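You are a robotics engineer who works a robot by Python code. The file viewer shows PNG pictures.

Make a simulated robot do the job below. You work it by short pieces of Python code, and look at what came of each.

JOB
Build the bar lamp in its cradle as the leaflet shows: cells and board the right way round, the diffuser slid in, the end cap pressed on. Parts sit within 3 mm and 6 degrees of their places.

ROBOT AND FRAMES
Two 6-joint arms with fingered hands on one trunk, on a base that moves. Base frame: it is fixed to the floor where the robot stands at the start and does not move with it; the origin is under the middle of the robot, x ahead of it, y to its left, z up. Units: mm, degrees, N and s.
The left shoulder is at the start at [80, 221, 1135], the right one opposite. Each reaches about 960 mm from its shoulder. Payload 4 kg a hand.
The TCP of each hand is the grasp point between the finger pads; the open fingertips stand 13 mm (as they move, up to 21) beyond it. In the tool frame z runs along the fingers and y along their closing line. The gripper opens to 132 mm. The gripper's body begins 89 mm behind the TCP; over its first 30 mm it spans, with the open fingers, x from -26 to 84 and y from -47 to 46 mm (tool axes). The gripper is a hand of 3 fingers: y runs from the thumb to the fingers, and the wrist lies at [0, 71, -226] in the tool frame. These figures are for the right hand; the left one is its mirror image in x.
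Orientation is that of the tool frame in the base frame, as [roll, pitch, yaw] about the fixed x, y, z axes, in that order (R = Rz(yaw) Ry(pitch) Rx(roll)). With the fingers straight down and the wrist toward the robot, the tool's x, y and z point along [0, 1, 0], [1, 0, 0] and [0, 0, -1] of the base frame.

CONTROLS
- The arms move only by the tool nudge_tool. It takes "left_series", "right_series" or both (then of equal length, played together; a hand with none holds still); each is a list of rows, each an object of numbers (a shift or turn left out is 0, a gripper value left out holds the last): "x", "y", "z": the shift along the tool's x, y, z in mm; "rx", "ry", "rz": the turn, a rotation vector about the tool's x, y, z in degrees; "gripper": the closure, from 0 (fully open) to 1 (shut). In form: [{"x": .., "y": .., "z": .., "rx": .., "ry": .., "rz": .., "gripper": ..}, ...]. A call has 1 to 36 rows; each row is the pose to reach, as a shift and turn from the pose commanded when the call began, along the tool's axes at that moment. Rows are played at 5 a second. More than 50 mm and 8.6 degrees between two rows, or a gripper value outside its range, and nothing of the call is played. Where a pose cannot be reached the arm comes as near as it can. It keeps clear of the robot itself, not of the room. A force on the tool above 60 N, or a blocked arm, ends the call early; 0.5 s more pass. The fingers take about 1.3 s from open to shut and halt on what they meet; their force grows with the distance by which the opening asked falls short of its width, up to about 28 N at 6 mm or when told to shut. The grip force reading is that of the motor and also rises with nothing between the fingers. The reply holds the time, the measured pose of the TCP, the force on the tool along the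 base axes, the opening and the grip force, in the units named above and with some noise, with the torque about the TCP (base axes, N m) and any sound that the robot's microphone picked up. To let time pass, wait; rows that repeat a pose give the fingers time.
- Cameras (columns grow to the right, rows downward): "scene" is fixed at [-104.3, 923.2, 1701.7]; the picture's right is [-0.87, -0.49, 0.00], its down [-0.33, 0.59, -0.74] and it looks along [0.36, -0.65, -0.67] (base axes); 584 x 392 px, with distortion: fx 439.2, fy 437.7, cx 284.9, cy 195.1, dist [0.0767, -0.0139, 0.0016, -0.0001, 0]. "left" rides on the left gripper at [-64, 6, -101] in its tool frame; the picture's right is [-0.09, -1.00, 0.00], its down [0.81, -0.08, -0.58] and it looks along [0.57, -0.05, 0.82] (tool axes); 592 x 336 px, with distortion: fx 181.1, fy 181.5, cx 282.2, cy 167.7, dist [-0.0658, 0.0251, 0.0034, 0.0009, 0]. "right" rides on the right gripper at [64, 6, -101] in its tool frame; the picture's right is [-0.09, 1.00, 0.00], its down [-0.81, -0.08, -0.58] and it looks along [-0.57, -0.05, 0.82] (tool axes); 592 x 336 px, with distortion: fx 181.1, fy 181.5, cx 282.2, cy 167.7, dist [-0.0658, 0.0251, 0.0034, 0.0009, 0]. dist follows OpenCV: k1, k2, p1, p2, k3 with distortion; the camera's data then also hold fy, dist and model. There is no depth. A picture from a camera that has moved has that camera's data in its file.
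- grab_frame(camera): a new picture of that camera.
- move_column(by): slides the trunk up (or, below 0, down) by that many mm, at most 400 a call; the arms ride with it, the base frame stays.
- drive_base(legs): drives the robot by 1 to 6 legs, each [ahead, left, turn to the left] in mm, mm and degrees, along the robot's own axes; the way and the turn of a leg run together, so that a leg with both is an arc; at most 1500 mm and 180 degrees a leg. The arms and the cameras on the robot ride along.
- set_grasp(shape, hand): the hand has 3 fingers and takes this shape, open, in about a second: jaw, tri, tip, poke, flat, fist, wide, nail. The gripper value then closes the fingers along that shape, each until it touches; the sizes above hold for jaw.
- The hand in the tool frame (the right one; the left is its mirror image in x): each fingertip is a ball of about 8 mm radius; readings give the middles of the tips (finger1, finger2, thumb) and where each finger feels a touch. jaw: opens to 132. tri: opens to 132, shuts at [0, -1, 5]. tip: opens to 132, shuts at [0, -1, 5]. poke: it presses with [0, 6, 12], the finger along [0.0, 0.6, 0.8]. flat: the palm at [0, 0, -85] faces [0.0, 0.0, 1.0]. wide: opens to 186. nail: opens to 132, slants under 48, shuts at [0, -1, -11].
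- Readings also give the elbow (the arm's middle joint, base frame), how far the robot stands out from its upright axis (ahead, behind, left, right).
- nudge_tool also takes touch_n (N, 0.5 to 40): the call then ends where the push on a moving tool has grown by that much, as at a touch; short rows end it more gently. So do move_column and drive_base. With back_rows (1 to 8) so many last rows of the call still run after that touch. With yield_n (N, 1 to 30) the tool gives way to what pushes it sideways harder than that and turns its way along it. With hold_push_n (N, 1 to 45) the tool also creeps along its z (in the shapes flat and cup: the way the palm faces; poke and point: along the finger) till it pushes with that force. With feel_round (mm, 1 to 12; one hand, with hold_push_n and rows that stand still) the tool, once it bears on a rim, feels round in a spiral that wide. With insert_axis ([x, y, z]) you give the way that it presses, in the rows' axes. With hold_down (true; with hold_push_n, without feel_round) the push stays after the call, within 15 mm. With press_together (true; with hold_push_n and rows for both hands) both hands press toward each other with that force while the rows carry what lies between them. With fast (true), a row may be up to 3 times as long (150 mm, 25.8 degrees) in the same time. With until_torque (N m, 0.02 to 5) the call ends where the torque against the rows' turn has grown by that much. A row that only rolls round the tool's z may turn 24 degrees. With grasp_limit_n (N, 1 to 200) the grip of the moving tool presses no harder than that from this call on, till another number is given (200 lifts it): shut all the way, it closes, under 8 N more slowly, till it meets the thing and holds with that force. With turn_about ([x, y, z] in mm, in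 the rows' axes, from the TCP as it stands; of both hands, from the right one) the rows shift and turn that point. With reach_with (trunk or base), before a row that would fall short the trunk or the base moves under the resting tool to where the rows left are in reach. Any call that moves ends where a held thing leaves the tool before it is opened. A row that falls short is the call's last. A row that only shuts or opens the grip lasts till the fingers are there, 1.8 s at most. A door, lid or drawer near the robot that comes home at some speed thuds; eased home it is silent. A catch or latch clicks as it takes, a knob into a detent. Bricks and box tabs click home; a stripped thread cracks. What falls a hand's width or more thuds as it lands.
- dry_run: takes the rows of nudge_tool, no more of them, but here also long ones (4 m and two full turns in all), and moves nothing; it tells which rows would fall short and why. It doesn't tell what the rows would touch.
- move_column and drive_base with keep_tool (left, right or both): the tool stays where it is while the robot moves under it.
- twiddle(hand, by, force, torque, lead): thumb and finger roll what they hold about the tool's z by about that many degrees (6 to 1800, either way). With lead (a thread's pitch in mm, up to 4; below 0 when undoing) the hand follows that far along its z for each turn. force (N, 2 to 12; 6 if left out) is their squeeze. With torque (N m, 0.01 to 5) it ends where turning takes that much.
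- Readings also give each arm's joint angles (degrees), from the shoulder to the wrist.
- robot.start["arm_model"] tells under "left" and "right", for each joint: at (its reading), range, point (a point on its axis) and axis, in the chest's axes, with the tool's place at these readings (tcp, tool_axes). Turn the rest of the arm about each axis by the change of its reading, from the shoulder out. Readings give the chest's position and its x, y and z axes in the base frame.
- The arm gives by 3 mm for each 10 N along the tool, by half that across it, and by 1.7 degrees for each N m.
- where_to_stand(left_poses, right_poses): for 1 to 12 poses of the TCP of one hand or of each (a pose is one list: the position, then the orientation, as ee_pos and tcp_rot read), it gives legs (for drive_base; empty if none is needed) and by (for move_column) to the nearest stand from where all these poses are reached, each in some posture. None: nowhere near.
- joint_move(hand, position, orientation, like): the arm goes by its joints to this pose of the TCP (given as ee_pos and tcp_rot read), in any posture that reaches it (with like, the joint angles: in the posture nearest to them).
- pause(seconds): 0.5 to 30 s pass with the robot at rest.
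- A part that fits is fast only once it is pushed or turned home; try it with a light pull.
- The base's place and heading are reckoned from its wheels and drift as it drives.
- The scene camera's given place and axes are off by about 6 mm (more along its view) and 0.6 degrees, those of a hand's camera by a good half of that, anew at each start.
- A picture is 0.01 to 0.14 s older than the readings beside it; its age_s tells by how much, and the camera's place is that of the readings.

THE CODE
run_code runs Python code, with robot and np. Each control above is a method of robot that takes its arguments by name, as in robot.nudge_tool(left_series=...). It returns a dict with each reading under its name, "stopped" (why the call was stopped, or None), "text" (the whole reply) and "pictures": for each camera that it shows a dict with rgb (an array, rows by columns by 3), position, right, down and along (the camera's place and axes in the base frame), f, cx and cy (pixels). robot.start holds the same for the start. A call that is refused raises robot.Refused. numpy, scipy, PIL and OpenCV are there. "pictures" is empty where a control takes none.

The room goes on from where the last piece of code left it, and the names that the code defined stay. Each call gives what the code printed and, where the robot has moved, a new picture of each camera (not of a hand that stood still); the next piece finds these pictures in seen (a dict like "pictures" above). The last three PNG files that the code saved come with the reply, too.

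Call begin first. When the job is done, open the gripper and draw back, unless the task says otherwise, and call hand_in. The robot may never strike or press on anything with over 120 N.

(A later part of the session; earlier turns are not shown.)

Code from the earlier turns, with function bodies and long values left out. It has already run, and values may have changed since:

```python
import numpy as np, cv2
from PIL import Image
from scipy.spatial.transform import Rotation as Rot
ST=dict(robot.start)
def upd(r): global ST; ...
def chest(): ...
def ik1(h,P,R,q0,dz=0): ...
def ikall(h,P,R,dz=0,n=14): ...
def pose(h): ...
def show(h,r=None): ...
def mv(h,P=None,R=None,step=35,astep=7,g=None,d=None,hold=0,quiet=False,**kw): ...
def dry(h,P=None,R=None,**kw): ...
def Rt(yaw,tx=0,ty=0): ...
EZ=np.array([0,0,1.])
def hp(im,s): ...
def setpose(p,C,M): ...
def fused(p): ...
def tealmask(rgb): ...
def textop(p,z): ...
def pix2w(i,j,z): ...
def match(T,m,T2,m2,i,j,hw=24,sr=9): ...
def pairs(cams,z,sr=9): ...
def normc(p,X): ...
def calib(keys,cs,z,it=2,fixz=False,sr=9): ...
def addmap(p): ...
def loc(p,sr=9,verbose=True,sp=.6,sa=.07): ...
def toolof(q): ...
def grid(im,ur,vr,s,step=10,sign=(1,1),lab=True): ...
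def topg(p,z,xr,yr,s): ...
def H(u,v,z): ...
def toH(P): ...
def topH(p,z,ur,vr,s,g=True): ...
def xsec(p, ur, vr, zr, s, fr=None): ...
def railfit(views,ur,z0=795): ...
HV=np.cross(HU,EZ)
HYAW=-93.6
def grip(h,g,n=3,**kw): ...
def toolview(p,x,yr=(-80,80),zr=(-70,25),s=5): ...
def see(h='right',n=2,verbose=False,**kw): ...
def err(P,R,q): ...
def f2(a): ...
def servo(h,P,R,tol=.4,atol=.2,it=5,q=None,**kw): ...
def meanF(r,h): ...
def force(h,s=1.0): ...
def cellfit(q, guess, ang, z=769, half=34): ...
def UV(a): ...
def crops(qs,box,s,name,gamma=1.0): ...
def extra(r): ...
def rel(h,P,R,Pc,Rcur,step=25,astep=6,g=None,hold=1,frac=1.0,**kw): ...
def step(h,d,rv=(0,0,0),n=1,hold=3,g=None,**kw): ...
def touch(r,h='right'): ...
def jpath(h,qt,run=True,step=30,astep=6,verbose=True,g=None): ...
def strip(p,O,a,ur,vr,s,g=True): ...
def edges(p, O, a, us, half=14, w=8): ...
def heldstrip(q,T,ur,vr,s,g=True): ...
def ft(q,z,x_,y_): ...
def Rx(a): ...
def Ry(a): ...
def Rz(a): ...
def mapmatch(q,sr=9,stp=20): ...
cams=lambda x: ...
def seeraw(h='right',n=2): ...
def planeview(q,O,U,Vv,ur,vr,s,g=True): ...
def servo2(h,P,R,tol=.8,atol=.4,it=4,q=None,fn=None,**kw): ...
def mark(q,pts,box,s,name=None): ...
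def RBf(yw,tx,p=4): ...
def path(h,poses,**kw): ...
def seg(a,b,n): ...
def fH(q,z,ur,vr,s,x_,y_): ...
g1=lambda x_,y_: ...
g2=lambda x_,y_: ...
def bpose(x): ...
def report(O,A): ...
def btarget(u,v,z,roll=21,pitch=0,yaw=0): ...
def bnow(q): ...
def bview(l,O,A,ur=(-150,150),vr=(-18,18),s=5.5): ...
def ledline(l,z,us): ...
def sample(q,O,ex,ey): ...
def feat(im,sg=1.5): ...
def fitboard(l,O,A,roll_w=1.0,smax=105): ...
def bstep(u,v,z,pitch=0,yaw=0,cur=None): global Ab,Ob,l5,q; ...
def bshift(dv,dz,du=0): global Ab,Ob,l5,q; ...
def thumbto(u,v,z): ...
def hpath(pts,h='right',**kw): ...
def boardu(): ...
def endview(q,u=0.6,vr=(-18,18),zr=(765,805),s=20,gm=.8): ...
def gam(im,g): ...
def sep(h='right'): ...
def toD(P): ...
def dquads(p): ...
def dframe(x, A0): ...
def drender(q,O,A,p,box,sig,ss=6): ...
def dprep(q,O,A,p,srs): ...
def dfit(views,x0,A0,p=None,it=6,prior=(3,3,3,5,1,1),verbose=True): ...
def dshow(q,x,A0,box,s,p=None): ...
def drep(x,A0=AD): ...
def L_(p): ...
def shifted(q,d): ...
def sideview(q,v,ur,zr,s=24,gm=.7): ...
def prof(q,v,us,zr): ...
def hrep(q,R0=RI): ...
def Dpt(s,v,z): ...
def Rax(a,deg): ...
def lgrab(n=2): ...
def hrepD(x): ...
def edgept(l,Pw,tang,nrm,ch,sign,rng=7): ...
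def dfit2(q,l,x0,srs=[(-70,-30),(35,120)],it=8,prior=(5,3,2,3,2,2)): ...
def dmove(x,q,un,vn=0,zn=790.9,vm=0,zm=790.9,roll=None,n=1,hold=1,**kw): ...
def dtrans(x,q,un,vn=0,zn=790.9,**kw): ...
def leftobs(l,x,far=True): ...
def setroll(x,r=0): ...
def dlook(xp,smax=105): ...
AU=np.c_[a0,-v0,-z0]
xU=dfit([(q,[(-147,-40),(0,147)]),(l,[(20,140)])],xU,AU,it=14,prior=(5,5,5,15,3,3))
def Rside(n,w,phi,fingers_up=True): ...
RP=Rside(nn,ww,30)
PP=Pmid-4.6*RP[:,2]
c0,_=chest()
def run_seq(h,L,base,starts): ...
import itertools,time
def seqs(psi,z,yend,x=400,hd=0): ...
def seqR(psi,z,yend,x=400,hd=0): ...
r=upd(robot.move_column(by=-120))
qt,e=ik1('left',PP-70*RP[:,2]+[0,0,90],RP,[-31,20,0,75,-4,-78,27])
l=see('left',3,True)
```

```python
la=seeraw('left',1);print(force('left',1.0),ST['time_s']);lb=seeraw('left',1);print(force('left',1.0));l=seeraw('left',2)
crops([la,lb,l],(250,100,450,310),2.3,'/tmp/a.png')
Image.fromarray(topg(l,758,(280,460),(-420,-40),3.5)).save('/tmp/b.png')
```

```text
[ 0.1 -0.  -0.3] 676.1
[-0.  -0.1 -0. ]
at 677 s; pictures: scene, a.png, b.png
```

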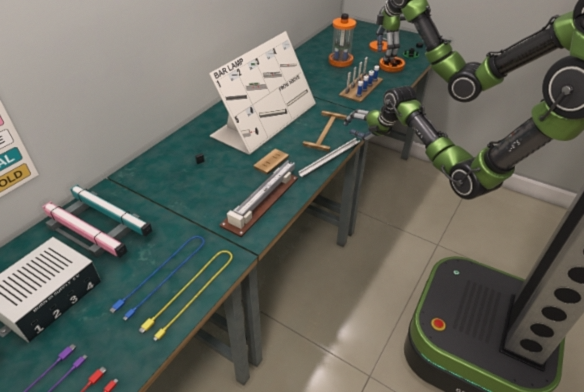

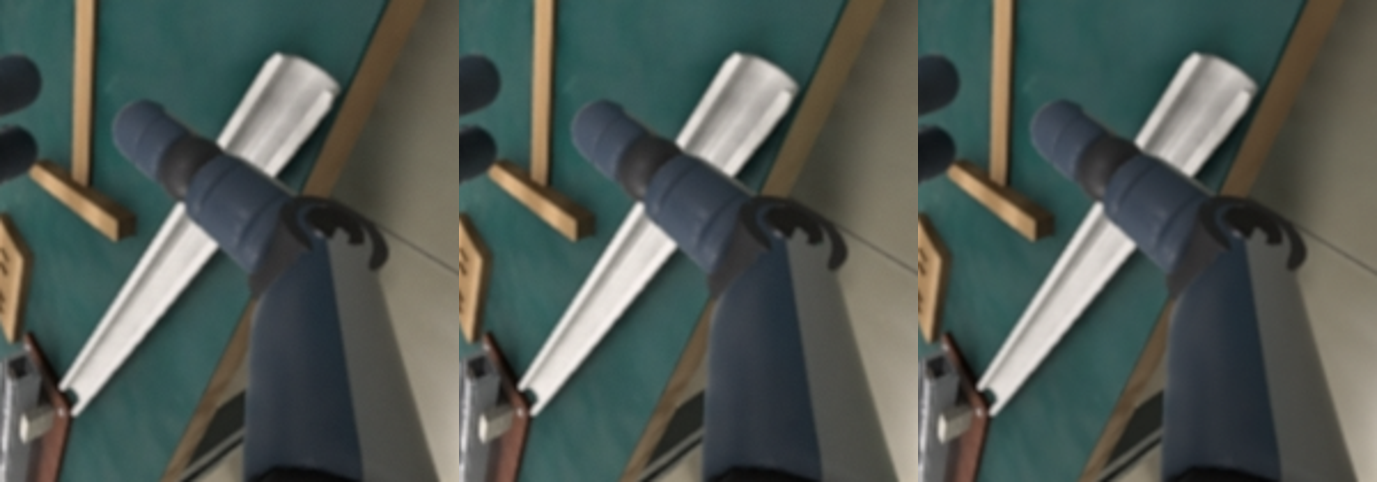

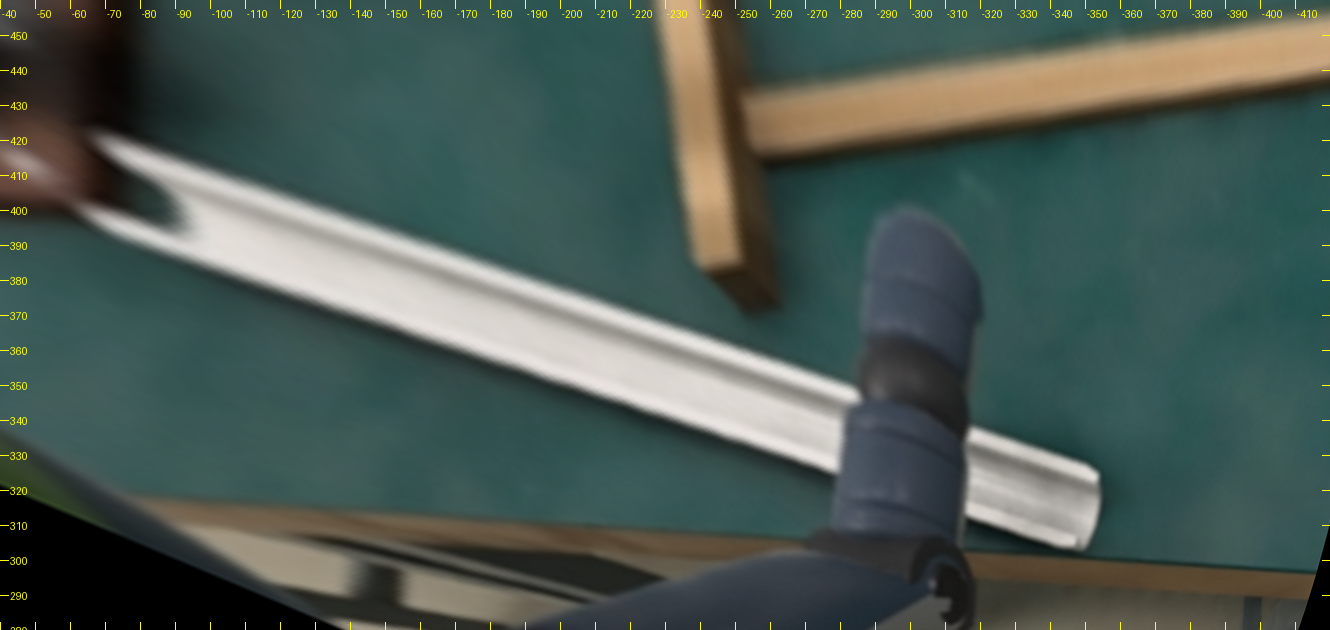

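```python
def frameU(nose,tail):
    a=np.array(nose,float)-tail;a/=np.linalg.norm(a);v=np.cross(a,EZ);v/=np.linalg.norm(v);z=np.cross(v,a);return np.c_[a,-v,-z]
AU2=frameU([407,-80,761],np.array([315,-351,761.]))
xU2=dfit([(l,[(-147,-110),(-50,147)])],np.r_[361,-215.5,761.2,0,0,0],AU2,it=12,prior=(5,5,.3,10,.2,3))
O,A=dframe(xU2,AU2);print(O,xU2[3:],O+A@[143.25,0,0],O+A@[-143.25,0,0])
Image.fromarray(toolview(l,0,(-80,80),(-100,25),6)).save('/tmp/a.png')
def seqL(th=50,off=17):
    hd=-(th+3.5);n=Rax(EZ,hd)@np.array([1,0,0.]);a=Rax(EZ,hd)@np.array([0,1,0.])
    P0=np.array([310,-265,756.])-30*a;R0=Rside(n,EZ,-off)
    L=[(P0-50*n,R0),(P0,R0),(P0+[0,0,90],R0)]
    P1=np.array([390,-190,880.]);R1=Rside(HV,EZ,off)
    for f in (.33,.66,1): L.append((P0+[0,0,90]+(P1-P0-[0,0,90])*f,Rside(Rax(EZ,hd+(-3.6-hd)*f)@np.array([1,0,0.]),EZ,-off+2*off*f)))
    for k in range(1,7): L.append((P1,R1@Rot.from_euler('z',30*k,degrees=True).as_matrix()))
    R2=Rside(HV,EZ,off,False)
    L+=[(H(-100,0,850),R2),(H(-95,0,797),R2),(H(-25,0,797),R2)]
    return L
c0,_=chest();res=[]
for base in itertools.product((-400,-330,-260),(-330,-240,-140,-40),(1050,1130,1200)):
    m,qs=run_seq('left',seqL(),base,[np.array([-20,10,0,90,-40,-60,40.])])
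    if m>3: res.append((m,base,[qs[i].round().tolist() for i in (1,5,11,-1)],round(min(abs(a[5]) for a in qs))))
res.sort(key=lambda r:-r[0])
for r in res[:14]: print(r)
```

```text
it 5 rms 0.107 1267
[ 358.  -214.8  761.4] [5.2 0.3 0.4] [403.  -78.8 762. ] [ 313.  -350.9  760.7]
(24, (-400, -40, 1130), [[-30.0, 26.0, 0.0, 61.0, 46.0, -30.0, -51.0], [-34.0, 48.0, 0.0, 67.0, -16.0, -86.0, 28.0], [-36.0, 36.0, 0.0, 65.0, -115.0, -34.0, -75.0], [-27.0, 36.0, 0.0, 51.0, -139.0, -35.0, -45.0]], 30)
(23, (-330, -40, 1200), [[-34.0, 18.0, 0.0, 62.0, 52.0, -22.0, -58.0], [-38.0, 34.0, 0.0, 79.0, -18.0, -86.0, 32.0], [-41.0, 25.0, 0.0, 71.0, -119.0, -40.0, -71.0], [-31.0, 26.0, 0.0, 57.0, -140.0, -41.0, -44.0]], 22)
(17, (-400, -140, 1130), [[-20.0, 18.0, 0.0, 73.0, 51.0, -41.0, -57.0], [-26.0, 39.0, 0.0, 83.0, -12.0, -91.0, 19.0], [-28.0, 27.0, 0.0, 81.0, -107.0, -24.0, -81.0], [-18.0, 28.0, 0.0, 65.0, -146.0, -25.0, -37.0]], 24)
(17, (-400, -40, 1050), [[-30.0, 26.0, 0.0, 75.0, 33.0, -41.0, -36.0], [-34.0, 53.0, 0.0, 71.0, -16.0, -94.0, 26.0], [-36.0, 39.0, 0.0, 74.0, -97.0, -31.0, -96.0], [-27.0, 36.0, 0.0, 66.0, -121.0, -26.0, -66.0]], 26)
(16, (-330, -40, 1130), [[-34.0, 16.0, 0.0, 77.0, 35.0, -32.0, -38.0], [-38.0, 39.0, 0.0, 84.0, -18.0, -94.0, 29.0], [-41.0, 27.0, 0.0, 81.0, -105.0, -36.0, -88.0], [-31.0, 24.0, 0.0, 71.0, -127.0, -32.0, -60.0]], 32)
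(16, (-260, -140, 1200), [[-28.0, -1.0, 0.0, 86.0, 51.0, -31.0, -58.0], [-34.0, 18.0, 0.0, 106.0, -16.0, -94.0, 25.0], [-37.0, 7.0, 0.0, 98.0, -111.0, -33.0, -80.0], [-24.0, 7.0, 0.0, 84.0, -140.0, -30.0, -44.0]], 30)
(16, (-260, -40, 1200), [[-40.0, 8.0, 0.0, 75.0, 37.0, -21.0, -40.0], [-43.0, 27.0, 0.0, 92.0, -21.0, -92.0, 34.0], [-46.0, 17.0, 0.0, 84.0, -112.0, -43.0, -81.0], [-35.0, 15.0, 0.0, 73.0, -131.0, -40.0, -55.0]], 21)
(15, (-330, -140, 1200), [[-23.0, 9.0, 0.0, 74.0, 57.0, -33.0, -65.0], [-30.0, 26.0, 0.0, 93.0, -14.0, -89.0, 23.0], [-32.0, 15.0, 0.0, 86.0, -117.0, -30.0, -72.0], [-20.0, 17.0, 0.0, 69.0, -148.0, -31.0, -35.0]], 30)
(14, (-400, -140, 1050), [[-20.0, 19.0, 0.0, 86.0, 41.0, -50.0, -44.0], [-26.0, 46.0, 0.0, 86.0, -12.0, -100.0, 17.0], [-28.0, 30.0, 0.0, 89.0, -80.0, -23.0, -110.0], [-18.0, 29.0, 0.0, 77.0, -120.0, -16.0, -65.0]], 16)
(14, (-330, -140, 1130), [[-23.0, 8.0, 0.0, 88.0, 45.0, -41.0, -50.0], [-30.0, 31.0, 0.0, 98.0, -14.0, -98.0, 21.0], [-32.0, 17.0, 0.0, 95.0, -97.0, -26.0, -94.0], [-20.0, 17.0, 0.0, 82.0, -133.0, -22.0, -52.0]], 22)
(11, (-400, -240, 1050), [[-9.0, 15.0, 0.0, 92.0, 49.0, -59.0, -52.0], [-17.0, 41.0, 0.0, 95.0, -7.0, -104.0, 10.0], [-18.0, 25.0, 0.0, 98.0, -57.0, -16.0, -130.0], [-8.0, 25.0, 0.0, 83.0, -143.0, -7.0, -39.0]], 7)
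(9, (-330, -40, 1050), [[-34.0, 16.0, 0.0, 90.0, 26.0, -43.0, -27.0], [-38.0, 45.0, 0.0, 87.0, -19.0, -103.0, 26.0], [-41.0, 30.0, 0.0, 89.0, -89.0, -34.0, -108.0], [-31.0, 25.0, 0.0, 83.0, -106.0, -26.0, -84.0]], 26)
(9, (-260, -40, 1130), [[-40.0, 7.0, 0.0, 89.0, 24.0, -31.0, -26.0], [-43.0, 32.0, 0.0, 97.0, -21.0, -101.0, 31.0], [-46.0, 19.0, 0.0, 93.0, -100.0, -40.0, -97.0], [-35.0, 14.0, 0.0, 85.0, -118.0, -33.0, -71.0]], 31)
(8, (-260, -240, 1130), [[-12.0, -7.0, 0.0, 104.0, 52.0, -50.0, -58.0], [-22.0, 18.0, 0.0, 120.0, -11.0, -106.0, 13.0], [-25.0, 2.0, 0.0, 116.0, -83.0, -20.0, -106.0], [-10.0, 2.0, 0.0, 101.0, -148.0, -12.0, -35.0]], 12)
at 677 s; pictures: a.png
```

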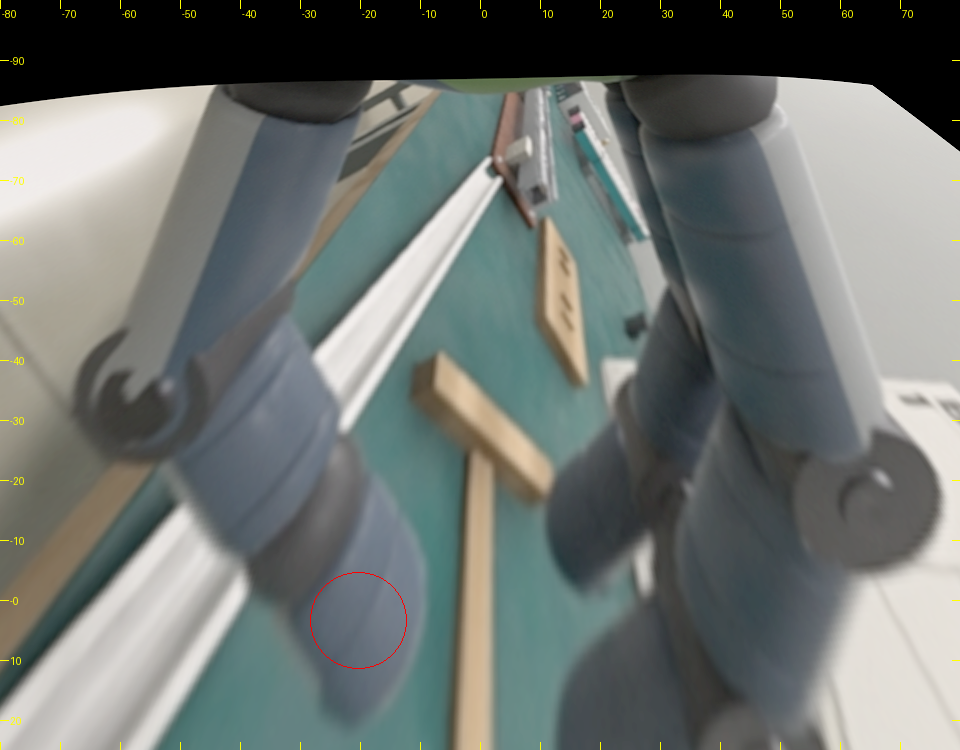

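```python
base=(-330,-90,1200)
def Rdn(Da_): return Rt(-90-Da_)
LR=[(np.array([365,-194,830.]),Rdn(18)),(np.array([365,-194,767.]),Rdn(18)),(np.array([362,-182,767.]),Rdn(48.5)),(np.array([362,-182,900.]),Rdn(48.5)),(H(-130,0,870),Rt(-103)),(H(-240,0,803),Rt(-110))]
m,qs=run_seq('right',LR,base,[np.array([-20,20,0,90,-30,-80,-140.])]);print(m,[a.round().tolist() for a in qs] if qs else None)
m,qs=run_seq('left',seqL(45,13),base,[np.array([-20,10,0,90,-40,-60,40.])]);print(m,[a.round().tolist() for a in qs])
n45=np.array([np.cos(np.radians(48.5)),-np.sin(np.radians(48.5)),0]);a45=np.array([-n45[1],n45[0],0])
mv('left',[250,-330,870],RP,step=30)
dry('left',[190,-330,880],Rside(n45,EZ,5))
mv('left',[190,-330,880],Rside(n45,EZ,5))
r=upd(robot.drive_base(legs=[[-22,148,0]]));print(extra(r),ST['chest position'],ST['robot x, y, heading'])
r=upd(robot.move_column(by=-82));print(extra(r),ST['chest position']);show('right');show('left')
```

```text
12 [[-14.0, 36.0, 0.0, 83.0, -20.0, -85.0, -152.0], [-14.0, 33.0, 0.0, 78.0, -21.0, -76.0, -149.0], [-18.0, 38.0, 0.0, 70.0, -36.0, -89.0, -119.0], [-18.0, 45.0, 0.0, 79.0, -37.0, -103.0, -129.0], [-11.0, 48.0, 0.0, 68.0, -15.0, -79.0, -159.0], [-2.0, 42.0, 0.0, 68.0, -14.0, -73.0, -159.0]]
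14 [[-30.0, 4.0, 0.0, 83.0, 34.0, -30.0, -39.0], [-32.0, 12.0, 0.0, 74.0, 34.0, -27.0, -38.0], [-32.0, 11.0, 0.0, 90.0, 23.0, -41.0, -25.0], [-34.0, 13.0, 0.0, 95.0, -0.0, -53.0, 0.0], [-35.0, 19.0, 0.0, 94.0, -13.0, -69.0, 16.0], [-35.0, 28.0, 0.0, 87.0, -18.0, -83.0, 28.0], [-38.0, 30.0, 0.0, 82.0, -38.0, -88.0, 11.0], [-41.0, 31.0, 0.0, 77.0, -58.0, -88.0, -7.0], [-42.0, 30.0, 0.0, 72.0, -78.0, -82.0, -23.0], [-42.0, 27.0, 0.0, 71.0, -96.0, -72.0, -38.0], [-40.0, 24.0, 0.0, 72.0, -112.0, -57.0, -51.0], [-37.0, 20.0, 0.0, 77.0, -127.0, -38.0, -63.0], [-33.0, 26.0, 0.0, 62.0, -137.0, -41.0, -50.0], [-33.0, 28.0, 0.0, 49.0, -144.0, -48.0, -40.0], [-26.0, 22.0, 0.0, 60.0, -149.0, -41.0, -35.0]]
left pos [250.3, -330.0, 868.5] rot [120.2, 5.1, 82.2] F [-0.2, -0.4, -1.0] T [-0.02, 0.02, 0.02] open 22.2 grip 0.1 q [-40.2, 9.8, 0.0, 107.9, -6.6, -98.1, 31.5] 
   > left joints allow a turn about the tool's z of: [210.0, -120.0]
every row is in reach
left fingertips at the last pose, as now bent (base frame): [[185.0, -342.0, 898.0], [203.0, -326.0, 898.0], [191.0, -331.0, 861.0]]
left pos [190.3, -328.6, 881.1] rot [94.7, -0.2, 41.9] F [0.2, -0.4, 0.3] T [0.0, 0.03, 0.0] open 22.2 grip 0.1 q [-28.5, -10.3, 0.0, 117.6, 15.0, -64.4, -20.6] 
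   > left joints allow a turn about the tool's z of: [140.0, -180.0]
[] [-330.4, -92.2, 1280.5] [-331.2, -92.1, -0.4]
[] [-330.9, -92.9, 1199.7]
right pos [305.1, -414.3, 920.7] rot [-179.9, 0.2, -135.0] F [0.6, -0.7, 0.4] T [0.0, 0.0, -0.02] open 53.6 grip 0.0 q [5.4, 36.0, 0.0, 101.9, -24.6, -103.4, -154.0] 
left pos [167.3, -183.3, 799.7] rot [94.8, -0.2, 41.9] F [0.3, 1.2, 0.3] T [-0.02, 0.02, 0.01] open 22.2 grip 0.0 q [-28.5, -10.2, 0.0, 117.6, 15.0, -64.4, -20.6]
at 684 s; pictures: scene, right, left
```

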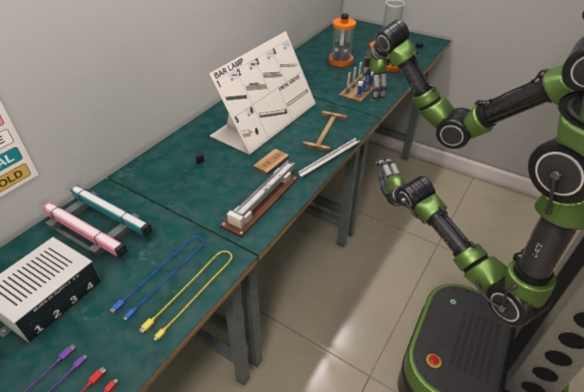

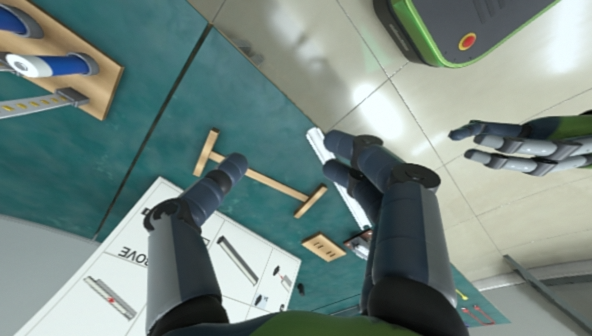

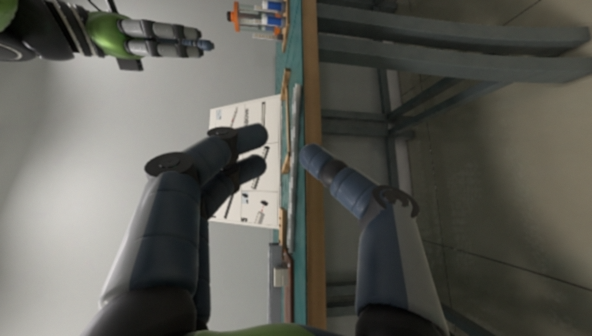

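```python
O,A=dframe(xU2,AU2);aU=A[:,0]*[1,1,0];DaU=np.degrees(np.arctan2(aU[0],aU[1]));print(DaU)
GU=O+22*aU;GU[2]=767
mv('right',GU+[0,0,60],Rdn(DaU),g=0.68)
q=see('right',2,True);print(err(GU+[0,0,60],Rdn(DaU),q))
xU2=dfit([(q,[(-60,-10),(55,147)])],xU2,AU2,it=10,prior=(3,3,.2,8,.1,2))
O,A=dframe(xU2,AU2);print(O,xU2[3:],O+A@[143.25,0,0],O+A@[-143.25,0,0])
Image.fromarray(topg(q,750,(280,500),(-330,-40),4)).save('/tmp/a.png')
```

```text
18.298315646058462
right pos [364.4, -194.3, 824.0] rot [-179.9, 0.1, -108.5] F [-0.5, 0.1, 0.2] T [-0.01, 0.0, 0.03] open 42.4 grip 0.0 q [-14.8, 35.7, 0.0, 83.7, -20.6, -84.4, -151.6] 
   > right joints allow a turn about the tool's z of: [70.0, -20.0]
loc n 72 med 0.12 dpos [1.12, 0.11, -0.04] drot [0.02, 0.02, -0.13]
(array([-0.7,  0.3,  2.7]), array([-0. ,  0.3, -0. ]))
   it 9 rms 0.206 1011
[ 357.4 -215.3  761.5] [9.4 0.3 0.4] [402.3 -79.2 762.2] [ 312.4 -351.3  760.8]
at 687 s; pictures: scene, right, a.png
```

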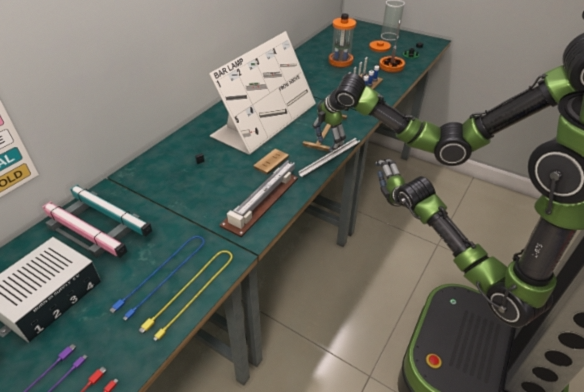

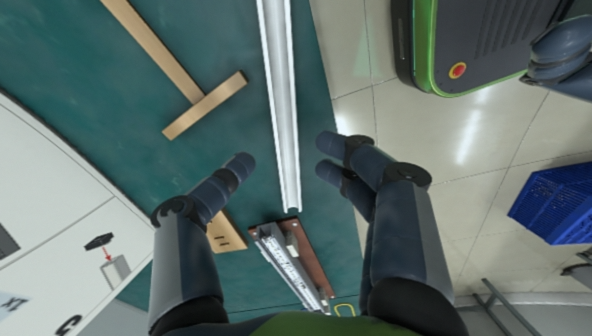

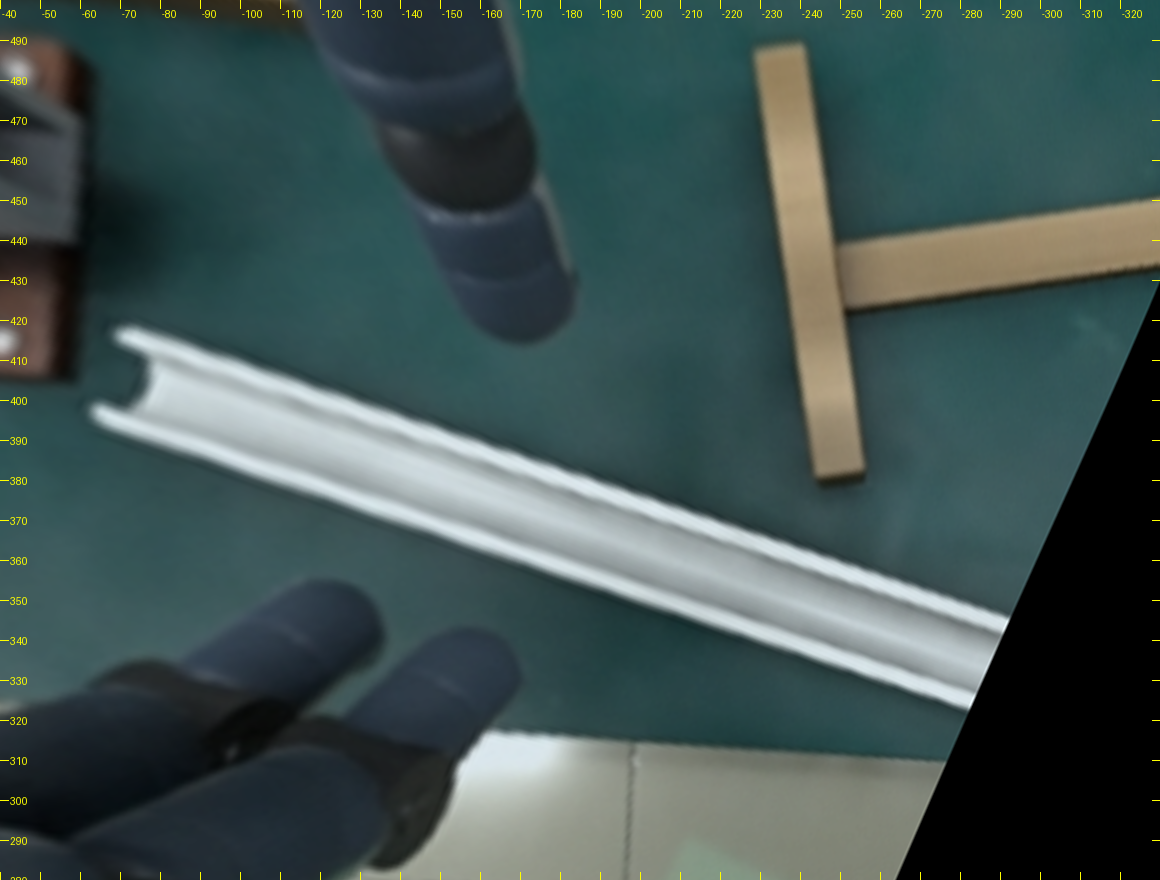

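```python
GU=O+22*aU;GU[2]=766.8;RU=Rdn(DaU)
rel('right',GU+[0,0,12],RU,*q['tool']);q=see('right',1)
rel('right',GU,RU,*q['tool'],step=4,touch_n=3);q=see('right',2);print(err(GU,RU,q),force('right',.5))
e,a=err(GU,RU,q)
if abs(e[2])>.8: q=servo('right',GU,RU,tol=.8,atol=.6,it=2,q=q)
r=grip('right',1.0,n=9,grasp_limit_n=2.5)
q=see('right',2);print(force('right',.5),sep())
xU3=dfit([(q,[(-60,-10),(55,147)])],xU2,AU2,it=10,prior=(3,3,.5,8,.1,2))
O,A=dframe(xU3,AU2);print(O,xU3[3:],q['tool'][0])
Image.fromarray(dshow(q,xU3,AU2,(220,0,370,300),3)).save('/tmp/a.png')
```

```text
loc: few 4
(array([ 1.4,  1.1, -1.7]), array([ 0.1, -0.1,  0. ])) [0.3 0.3 0.5]
  err [1.42, 1.1, -1.66] [0.12, -0.11, 0.05] F [0.0, 1.7, -0.1]
loc: few 3
  err [0.49, 0.66, -0.21] [-0.49, 0.03, 0.01] F [-0.6, -0.7, 0.3]
1.0 open 17.8 force 2.5 [[11.7, 18.0, 5.3], [-12.2, 17.7, 6.2], [0.7, -18.7, 5.1]]  ['left_mean force: [0.14, -0.14, 0.08]', 'right_mean force: [-0.04, 0.13, 0.42]', 'right_touch: [[12.0, 11.7, 5.5], [-11.9, 12.0, 5.8], [0.6, -11.4, 5.7]]', "right joints allow a turn about the tool's z of: [90.0, -20.0]"]
loc: few 1
[-0.4 -0.   0.7] 36.6
   it 5 rms 0.091 1350
[ 354.5 -217.8  762.3] [1.8 0.4 0.5] [ 362.8 -194.6  767.1]
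at 695 s; pictures: scene, right, a.png
```

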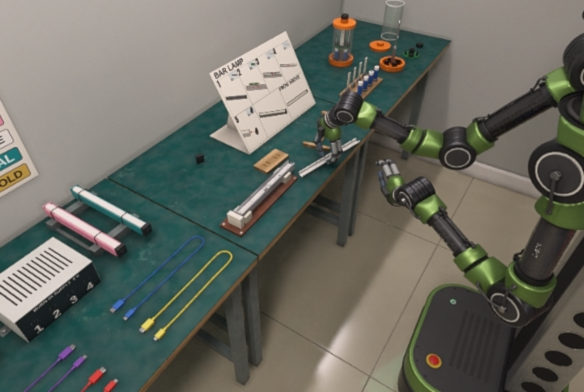

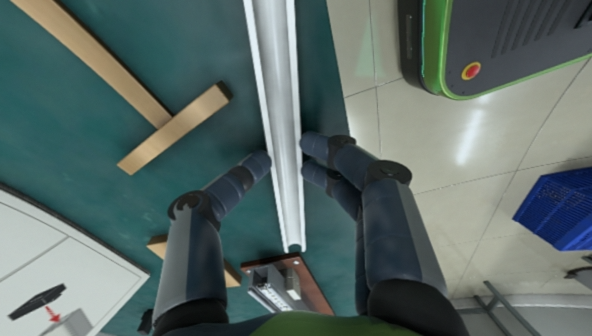

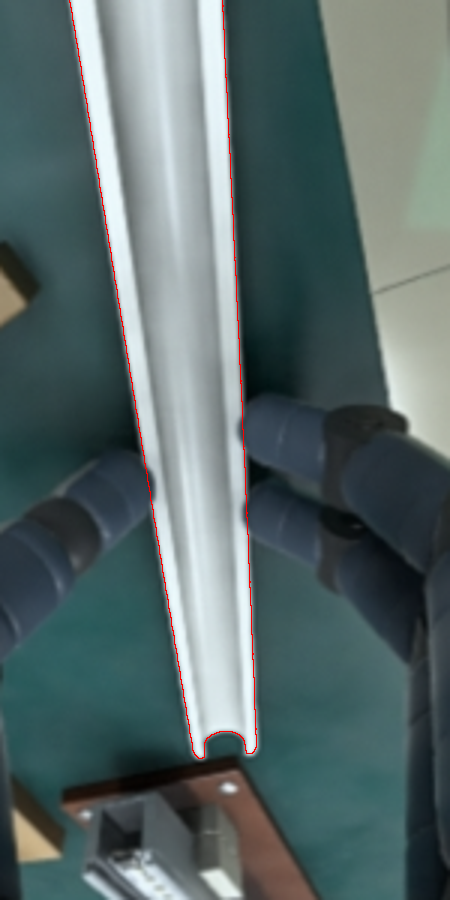

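```python
P0,R0=pose('right');C0=P0-22*aU
poses=[]
for f in np.linspace(0,1,11)[1:]:
    Rm=Rax(EZ,-30.2*f);C=C0+np.array([0,10.5,0])*f;poses.append((C+Rm@(P0-C0),Rm@R0))
for f in (.33,.66,1,1): poses.append((poses[9][0]+np.array([-8,8,0])*f,poses[9][1]))
r=path('right',poses,touch_n=4)
q=see('right',2,True);print(q['tool'][0],force('right',.5),sep())
AU3=frameU(a45*100,np.zeros(3));P=q['tool'][0]
xU4=dfit([(q,[(-45,-10),(55,147)])],np.r_[(P-22*a45)[:2],761.4,0,0,0],AU3,it=10,prior=(3,3,.3,8,.1,2))
O,A=dframe(xU4,AU3);print(O,xU4[3:],'tail',O+A@[-143.25,0,0])
l=seeraw('left',2)
Image.fromarray(dshow(l,xU4,AU3,(200,0,400,336),3)).save('/tmp/a.png')
```

```text
[] ['right_touch: [[11.6, 10.8, 5.9], [-12.1, 11.8, 6.2], [0.6, -11.5, 5.0]]'] 17.4 2.4 [366.0, -181.2, 766.9] [-18.2, 38.3, 0.0, 69.1, -36.0, -88.9, -118.9]
loc: few 2
[ 365.7 -182.4  766.9] [ 0.1 -0.1 -0.1] 37.2
   it 9 rms 0.365 1000
[ 347.6 -198.7  761.7] [-16.7   0.2   4.5] tail [ 248.  -301.6  759.6]
at 698 s; pictures: scene, right, a.png
```

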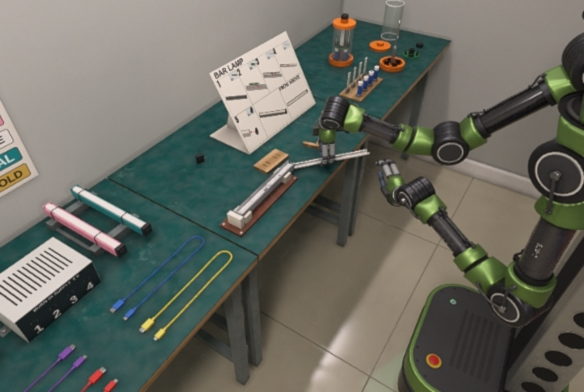

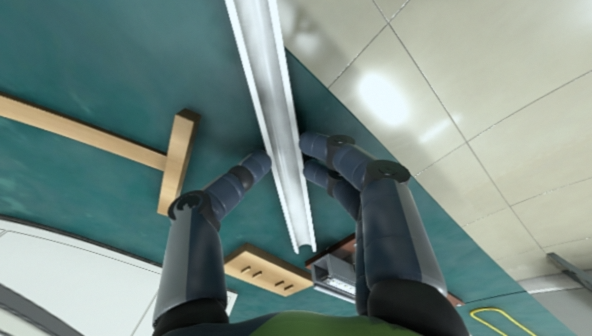

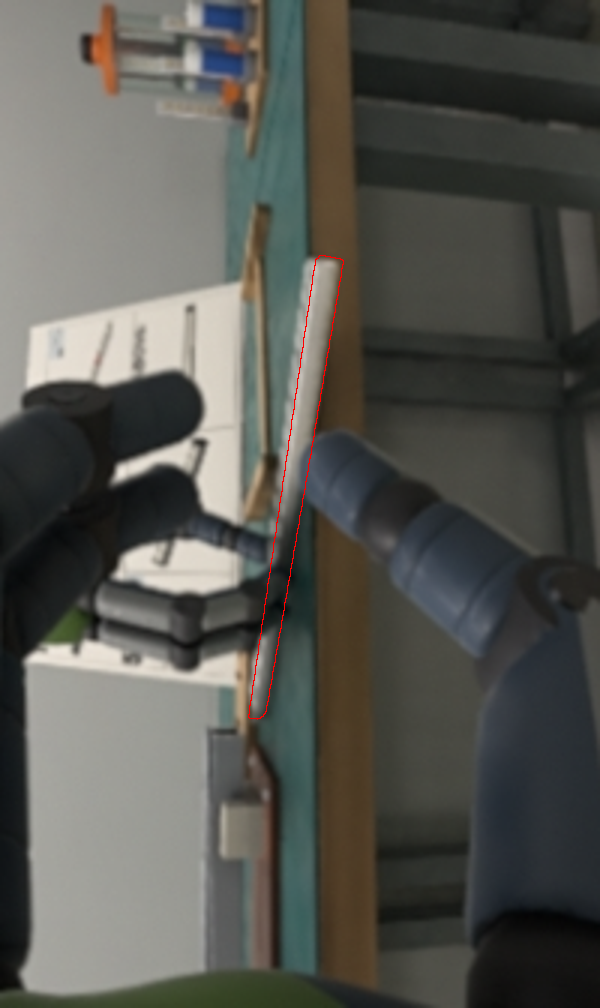

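```python
best=None
for yw in (5,6,7):
    xx=dfit([(q,[(-45,-10),(55,147)]),(l,[(-147,-80)])],np.r_[xU4[:2],761.4,0,0,yw],AU3,it=10,prior=(3,3,.3,4,.2,2));O,A=dframe(xx,AU3);print(O,xx[3:],'tail',O+A@[-143.25,0,0])
xU4=xx;aU=A[:,0]*[1,1,0];DaU=np.degrees(np.arctan2(aU[0],aU[1]));print(DaU)
ss=np.arange(-143,0);pts=O+ss[:,None]*aU;cross=ss[np.argmin(np.abs(pts[:,0]-(313+.058*(pts[:,1]+225))))];print('crossing s',cross)
Image.fromarray(np.hstack([dshow(q,xU4,AU3,(200,0,360,300),3),dshow(l,xU4,AU3,(220,0,380,300),3)])).save('/tmp/a.png')
```

```text
it 6 rms 0.11 1489
[ 350.  -198.5  762.1] [2.  0.4 5.9] tail [ 253.1 -303.9  761.4]
   it 8 rms 0.11 1494
[ 350.  -198.5  762. ] [1.9 0.4 5.9] tail [ 253.1 -304.   761.3]
   it 8 rms 0.11 1494
[ 350.  -198.5  762.1] [2.  0.4 5.9] tail [ 253.1 -303.9  761.4]
42.5806118599318
crossing s -56
at 698 s; pictures: a.png
```

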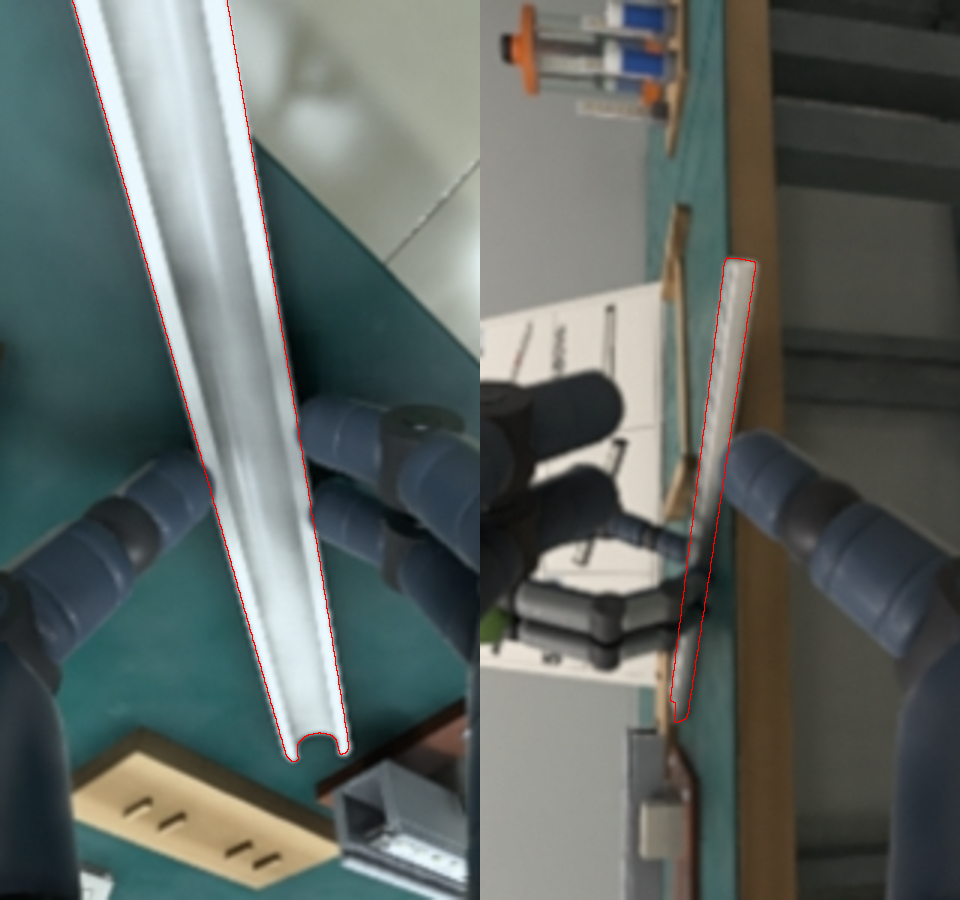

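```python
step('right',-18*aU,n=4,hold=1,touch_n=4)
xU5=xU4+np.r_[-18*aU,0,0,0]
nU=np.array([aU[1],-aU[0],0]);RPk=Rside(nU,EZ,-13)
def pinchP(x):
    O,A=dframe(x,AU3);return O-73.25*A[:,0]-1.1*nU+[0,0,-7.0]
PK=pinchP(xU5);print(PK)
mv('left',PK-45*nU,RPk,step=20,g=0.78,touch_n=5)
q=see('right',2);l=seeraw('left',2)
xU5=dfit([(q,[(-45,-10),(55,147)]),(l,[(-147,-95)])],xU5,AU3,it=10,prior=(3,3,.5,4,.3,2));O,A=dframe(xU5,AU3);print(O,xU5[3:],'tail',O+A@[-143.25,0,0])
PK=pinchP(xU5);print(err(PK-45*nU,RPk,l))
Image.fromarray(np.hstack([dshow(q,xU5,AU3,(200,0,360,300),3),dshow(l,xU5,AU3,(220,0,380,300),3)])).save('/tmp/a.png')
```

```text
[ 287.5 -264.9  754.7]
left pos [254.5, -234.6, 756.4] rot [76.9, -0.2, 47.6] F [0.2, -0.4, 0.7] T [0.03, 0.01, 0.01] open 29.8 grip 0.1 q [-31.5, 1.5, 0.0, 86.5, 21.1, -26.9, -24.1] 
   > right_touch: [[11.2, 11.1, 5.1], [-11.4, 12.7, 6.4], [0.8, -11.5, 5.9]]
   > left joints allow a turn about the tool's z of: [150.0, -160.0]
   it 6 rms 0.088 1208
[ 335.7 -214.1  763.1] [1.8 1.2 5.1] tail [ 237.4 -318.2  760.4]
(array([-3. , -0.7, -1.2]), array([-0.1,  0.1, -0.2]))
at 704 s; pictures: scene, right, left, a.png
```

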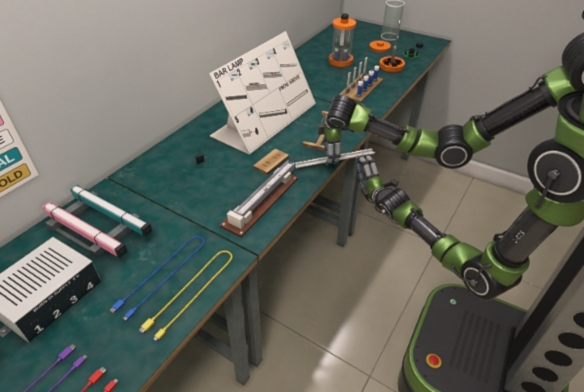

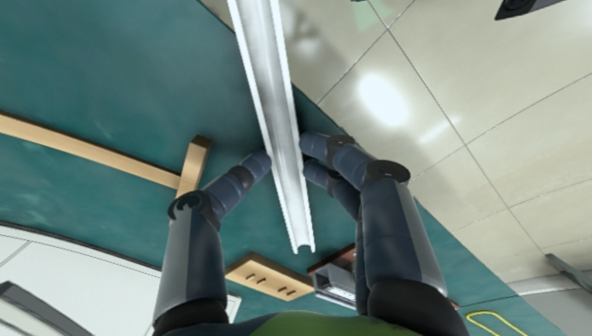

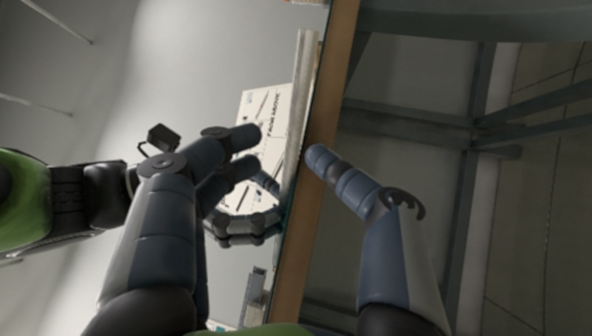

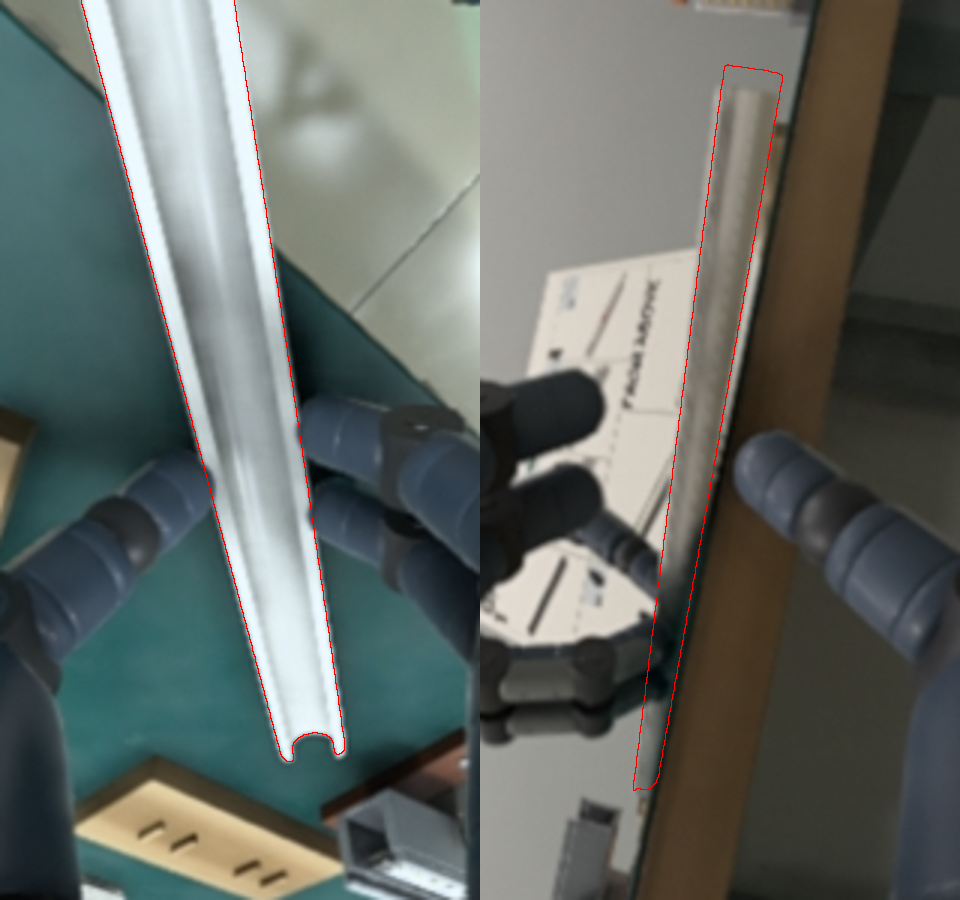

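```python
Pr=q['tool'][0]
xg=np.r_[(xU5[:3]+5.0*aU)[:2],762.0,0,-0.1,xU5[5]]
xg=dfit([(q,[(-45,-10),(55,120)])],xg,AU3,it=6,prior=(.7,.7,.02,3,.01,2));O,A=dframe(xg,AU3);print(O,xg[3:],'tail',O+A@[-143.25,0,0],Pr)
l=seeraw('left',4)
lg=dict(l);lg['rgb']=np.clip((l['rgb'].astype(float)-60)*1.9,0,255).astype(np.uint8)
Image.fromarray(np.hstack([dshow(q,xg,AU3,(250,140,350,290),6),dshow(lg,xg,AU3,(260,15,360,165),6)])).save('/tmp/a.png')
```

```text
it 5 rms 0.152 865
[ 339.4 -210.7  762. ] [-7.8 -0.1  5. ] tail [ 240.8 -314.6  761.4] [ 354.1 -195.8  767.9]
at 704 s; pictures: a.png
```

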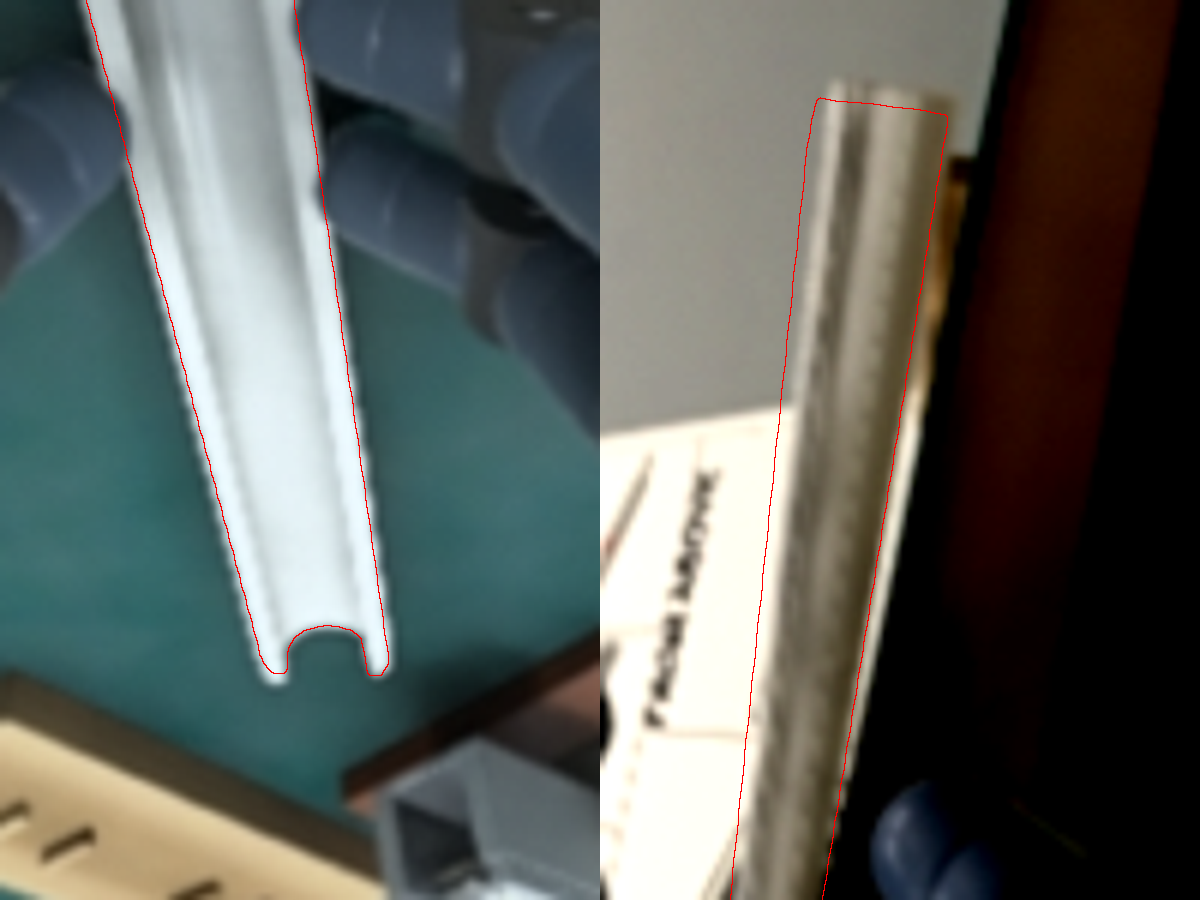

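```python
xg=np.r_[(xU5[:3]+3.0*aU)[:2],762.5,2,0.4,xU5[5]];O,A=dframe(xg,AU3)
aU=A[:,0]*[1,1,0];nU=np.array([aU[1],-aU[0],0]);RPk=Rside(nU,EZ,-13);PK=pinchP(xg);print(PK)
l=servo2('left',PK-25*nU,RPk,tol=1,atol=.5,it=2,q=l)
rel('left',PK,RPk,*l['tool'],step=6,touch_n=3);l=seeraw('left',2)
l=servo2('left',PK,RPk,tol=.9,atol=.6,it=2,q=l)
q=see('right',2);print(force('left',.5),ST['left_fingertips'])
Image.fromarray(toolview(l,0,(-60,60),(-70,25),8)).save('/tmp/b.png')
Image.fromarray(dshow(l,xg,AU3,(220,0,380,260),4)).save('/tmp/a.png')
```

```text
[ 286.7 -264.4  755.1]
  err [13.98, -11.78, -0.85] [-0.13, 0.1, -1.0] F [0.2, -0.4, 0.7]
  err [-0.54, 0.8, 0.92] [-0.11, 0.0, 0.07] F [0.2, 0.3, -0.8]
  err [-0.85, -0.89, -0.84] [0.35, 0.19, 0.04] F [-0.3, -0.6, 0.4]
[ 0.3  0.3 -0. ] [[-12.5, 21.8, 5.1], [11.9, 21.9, 5.0], [-0.7, -24.0, 4.0]]
at 708 s; pictures: scene, left, b.png, a.png
```

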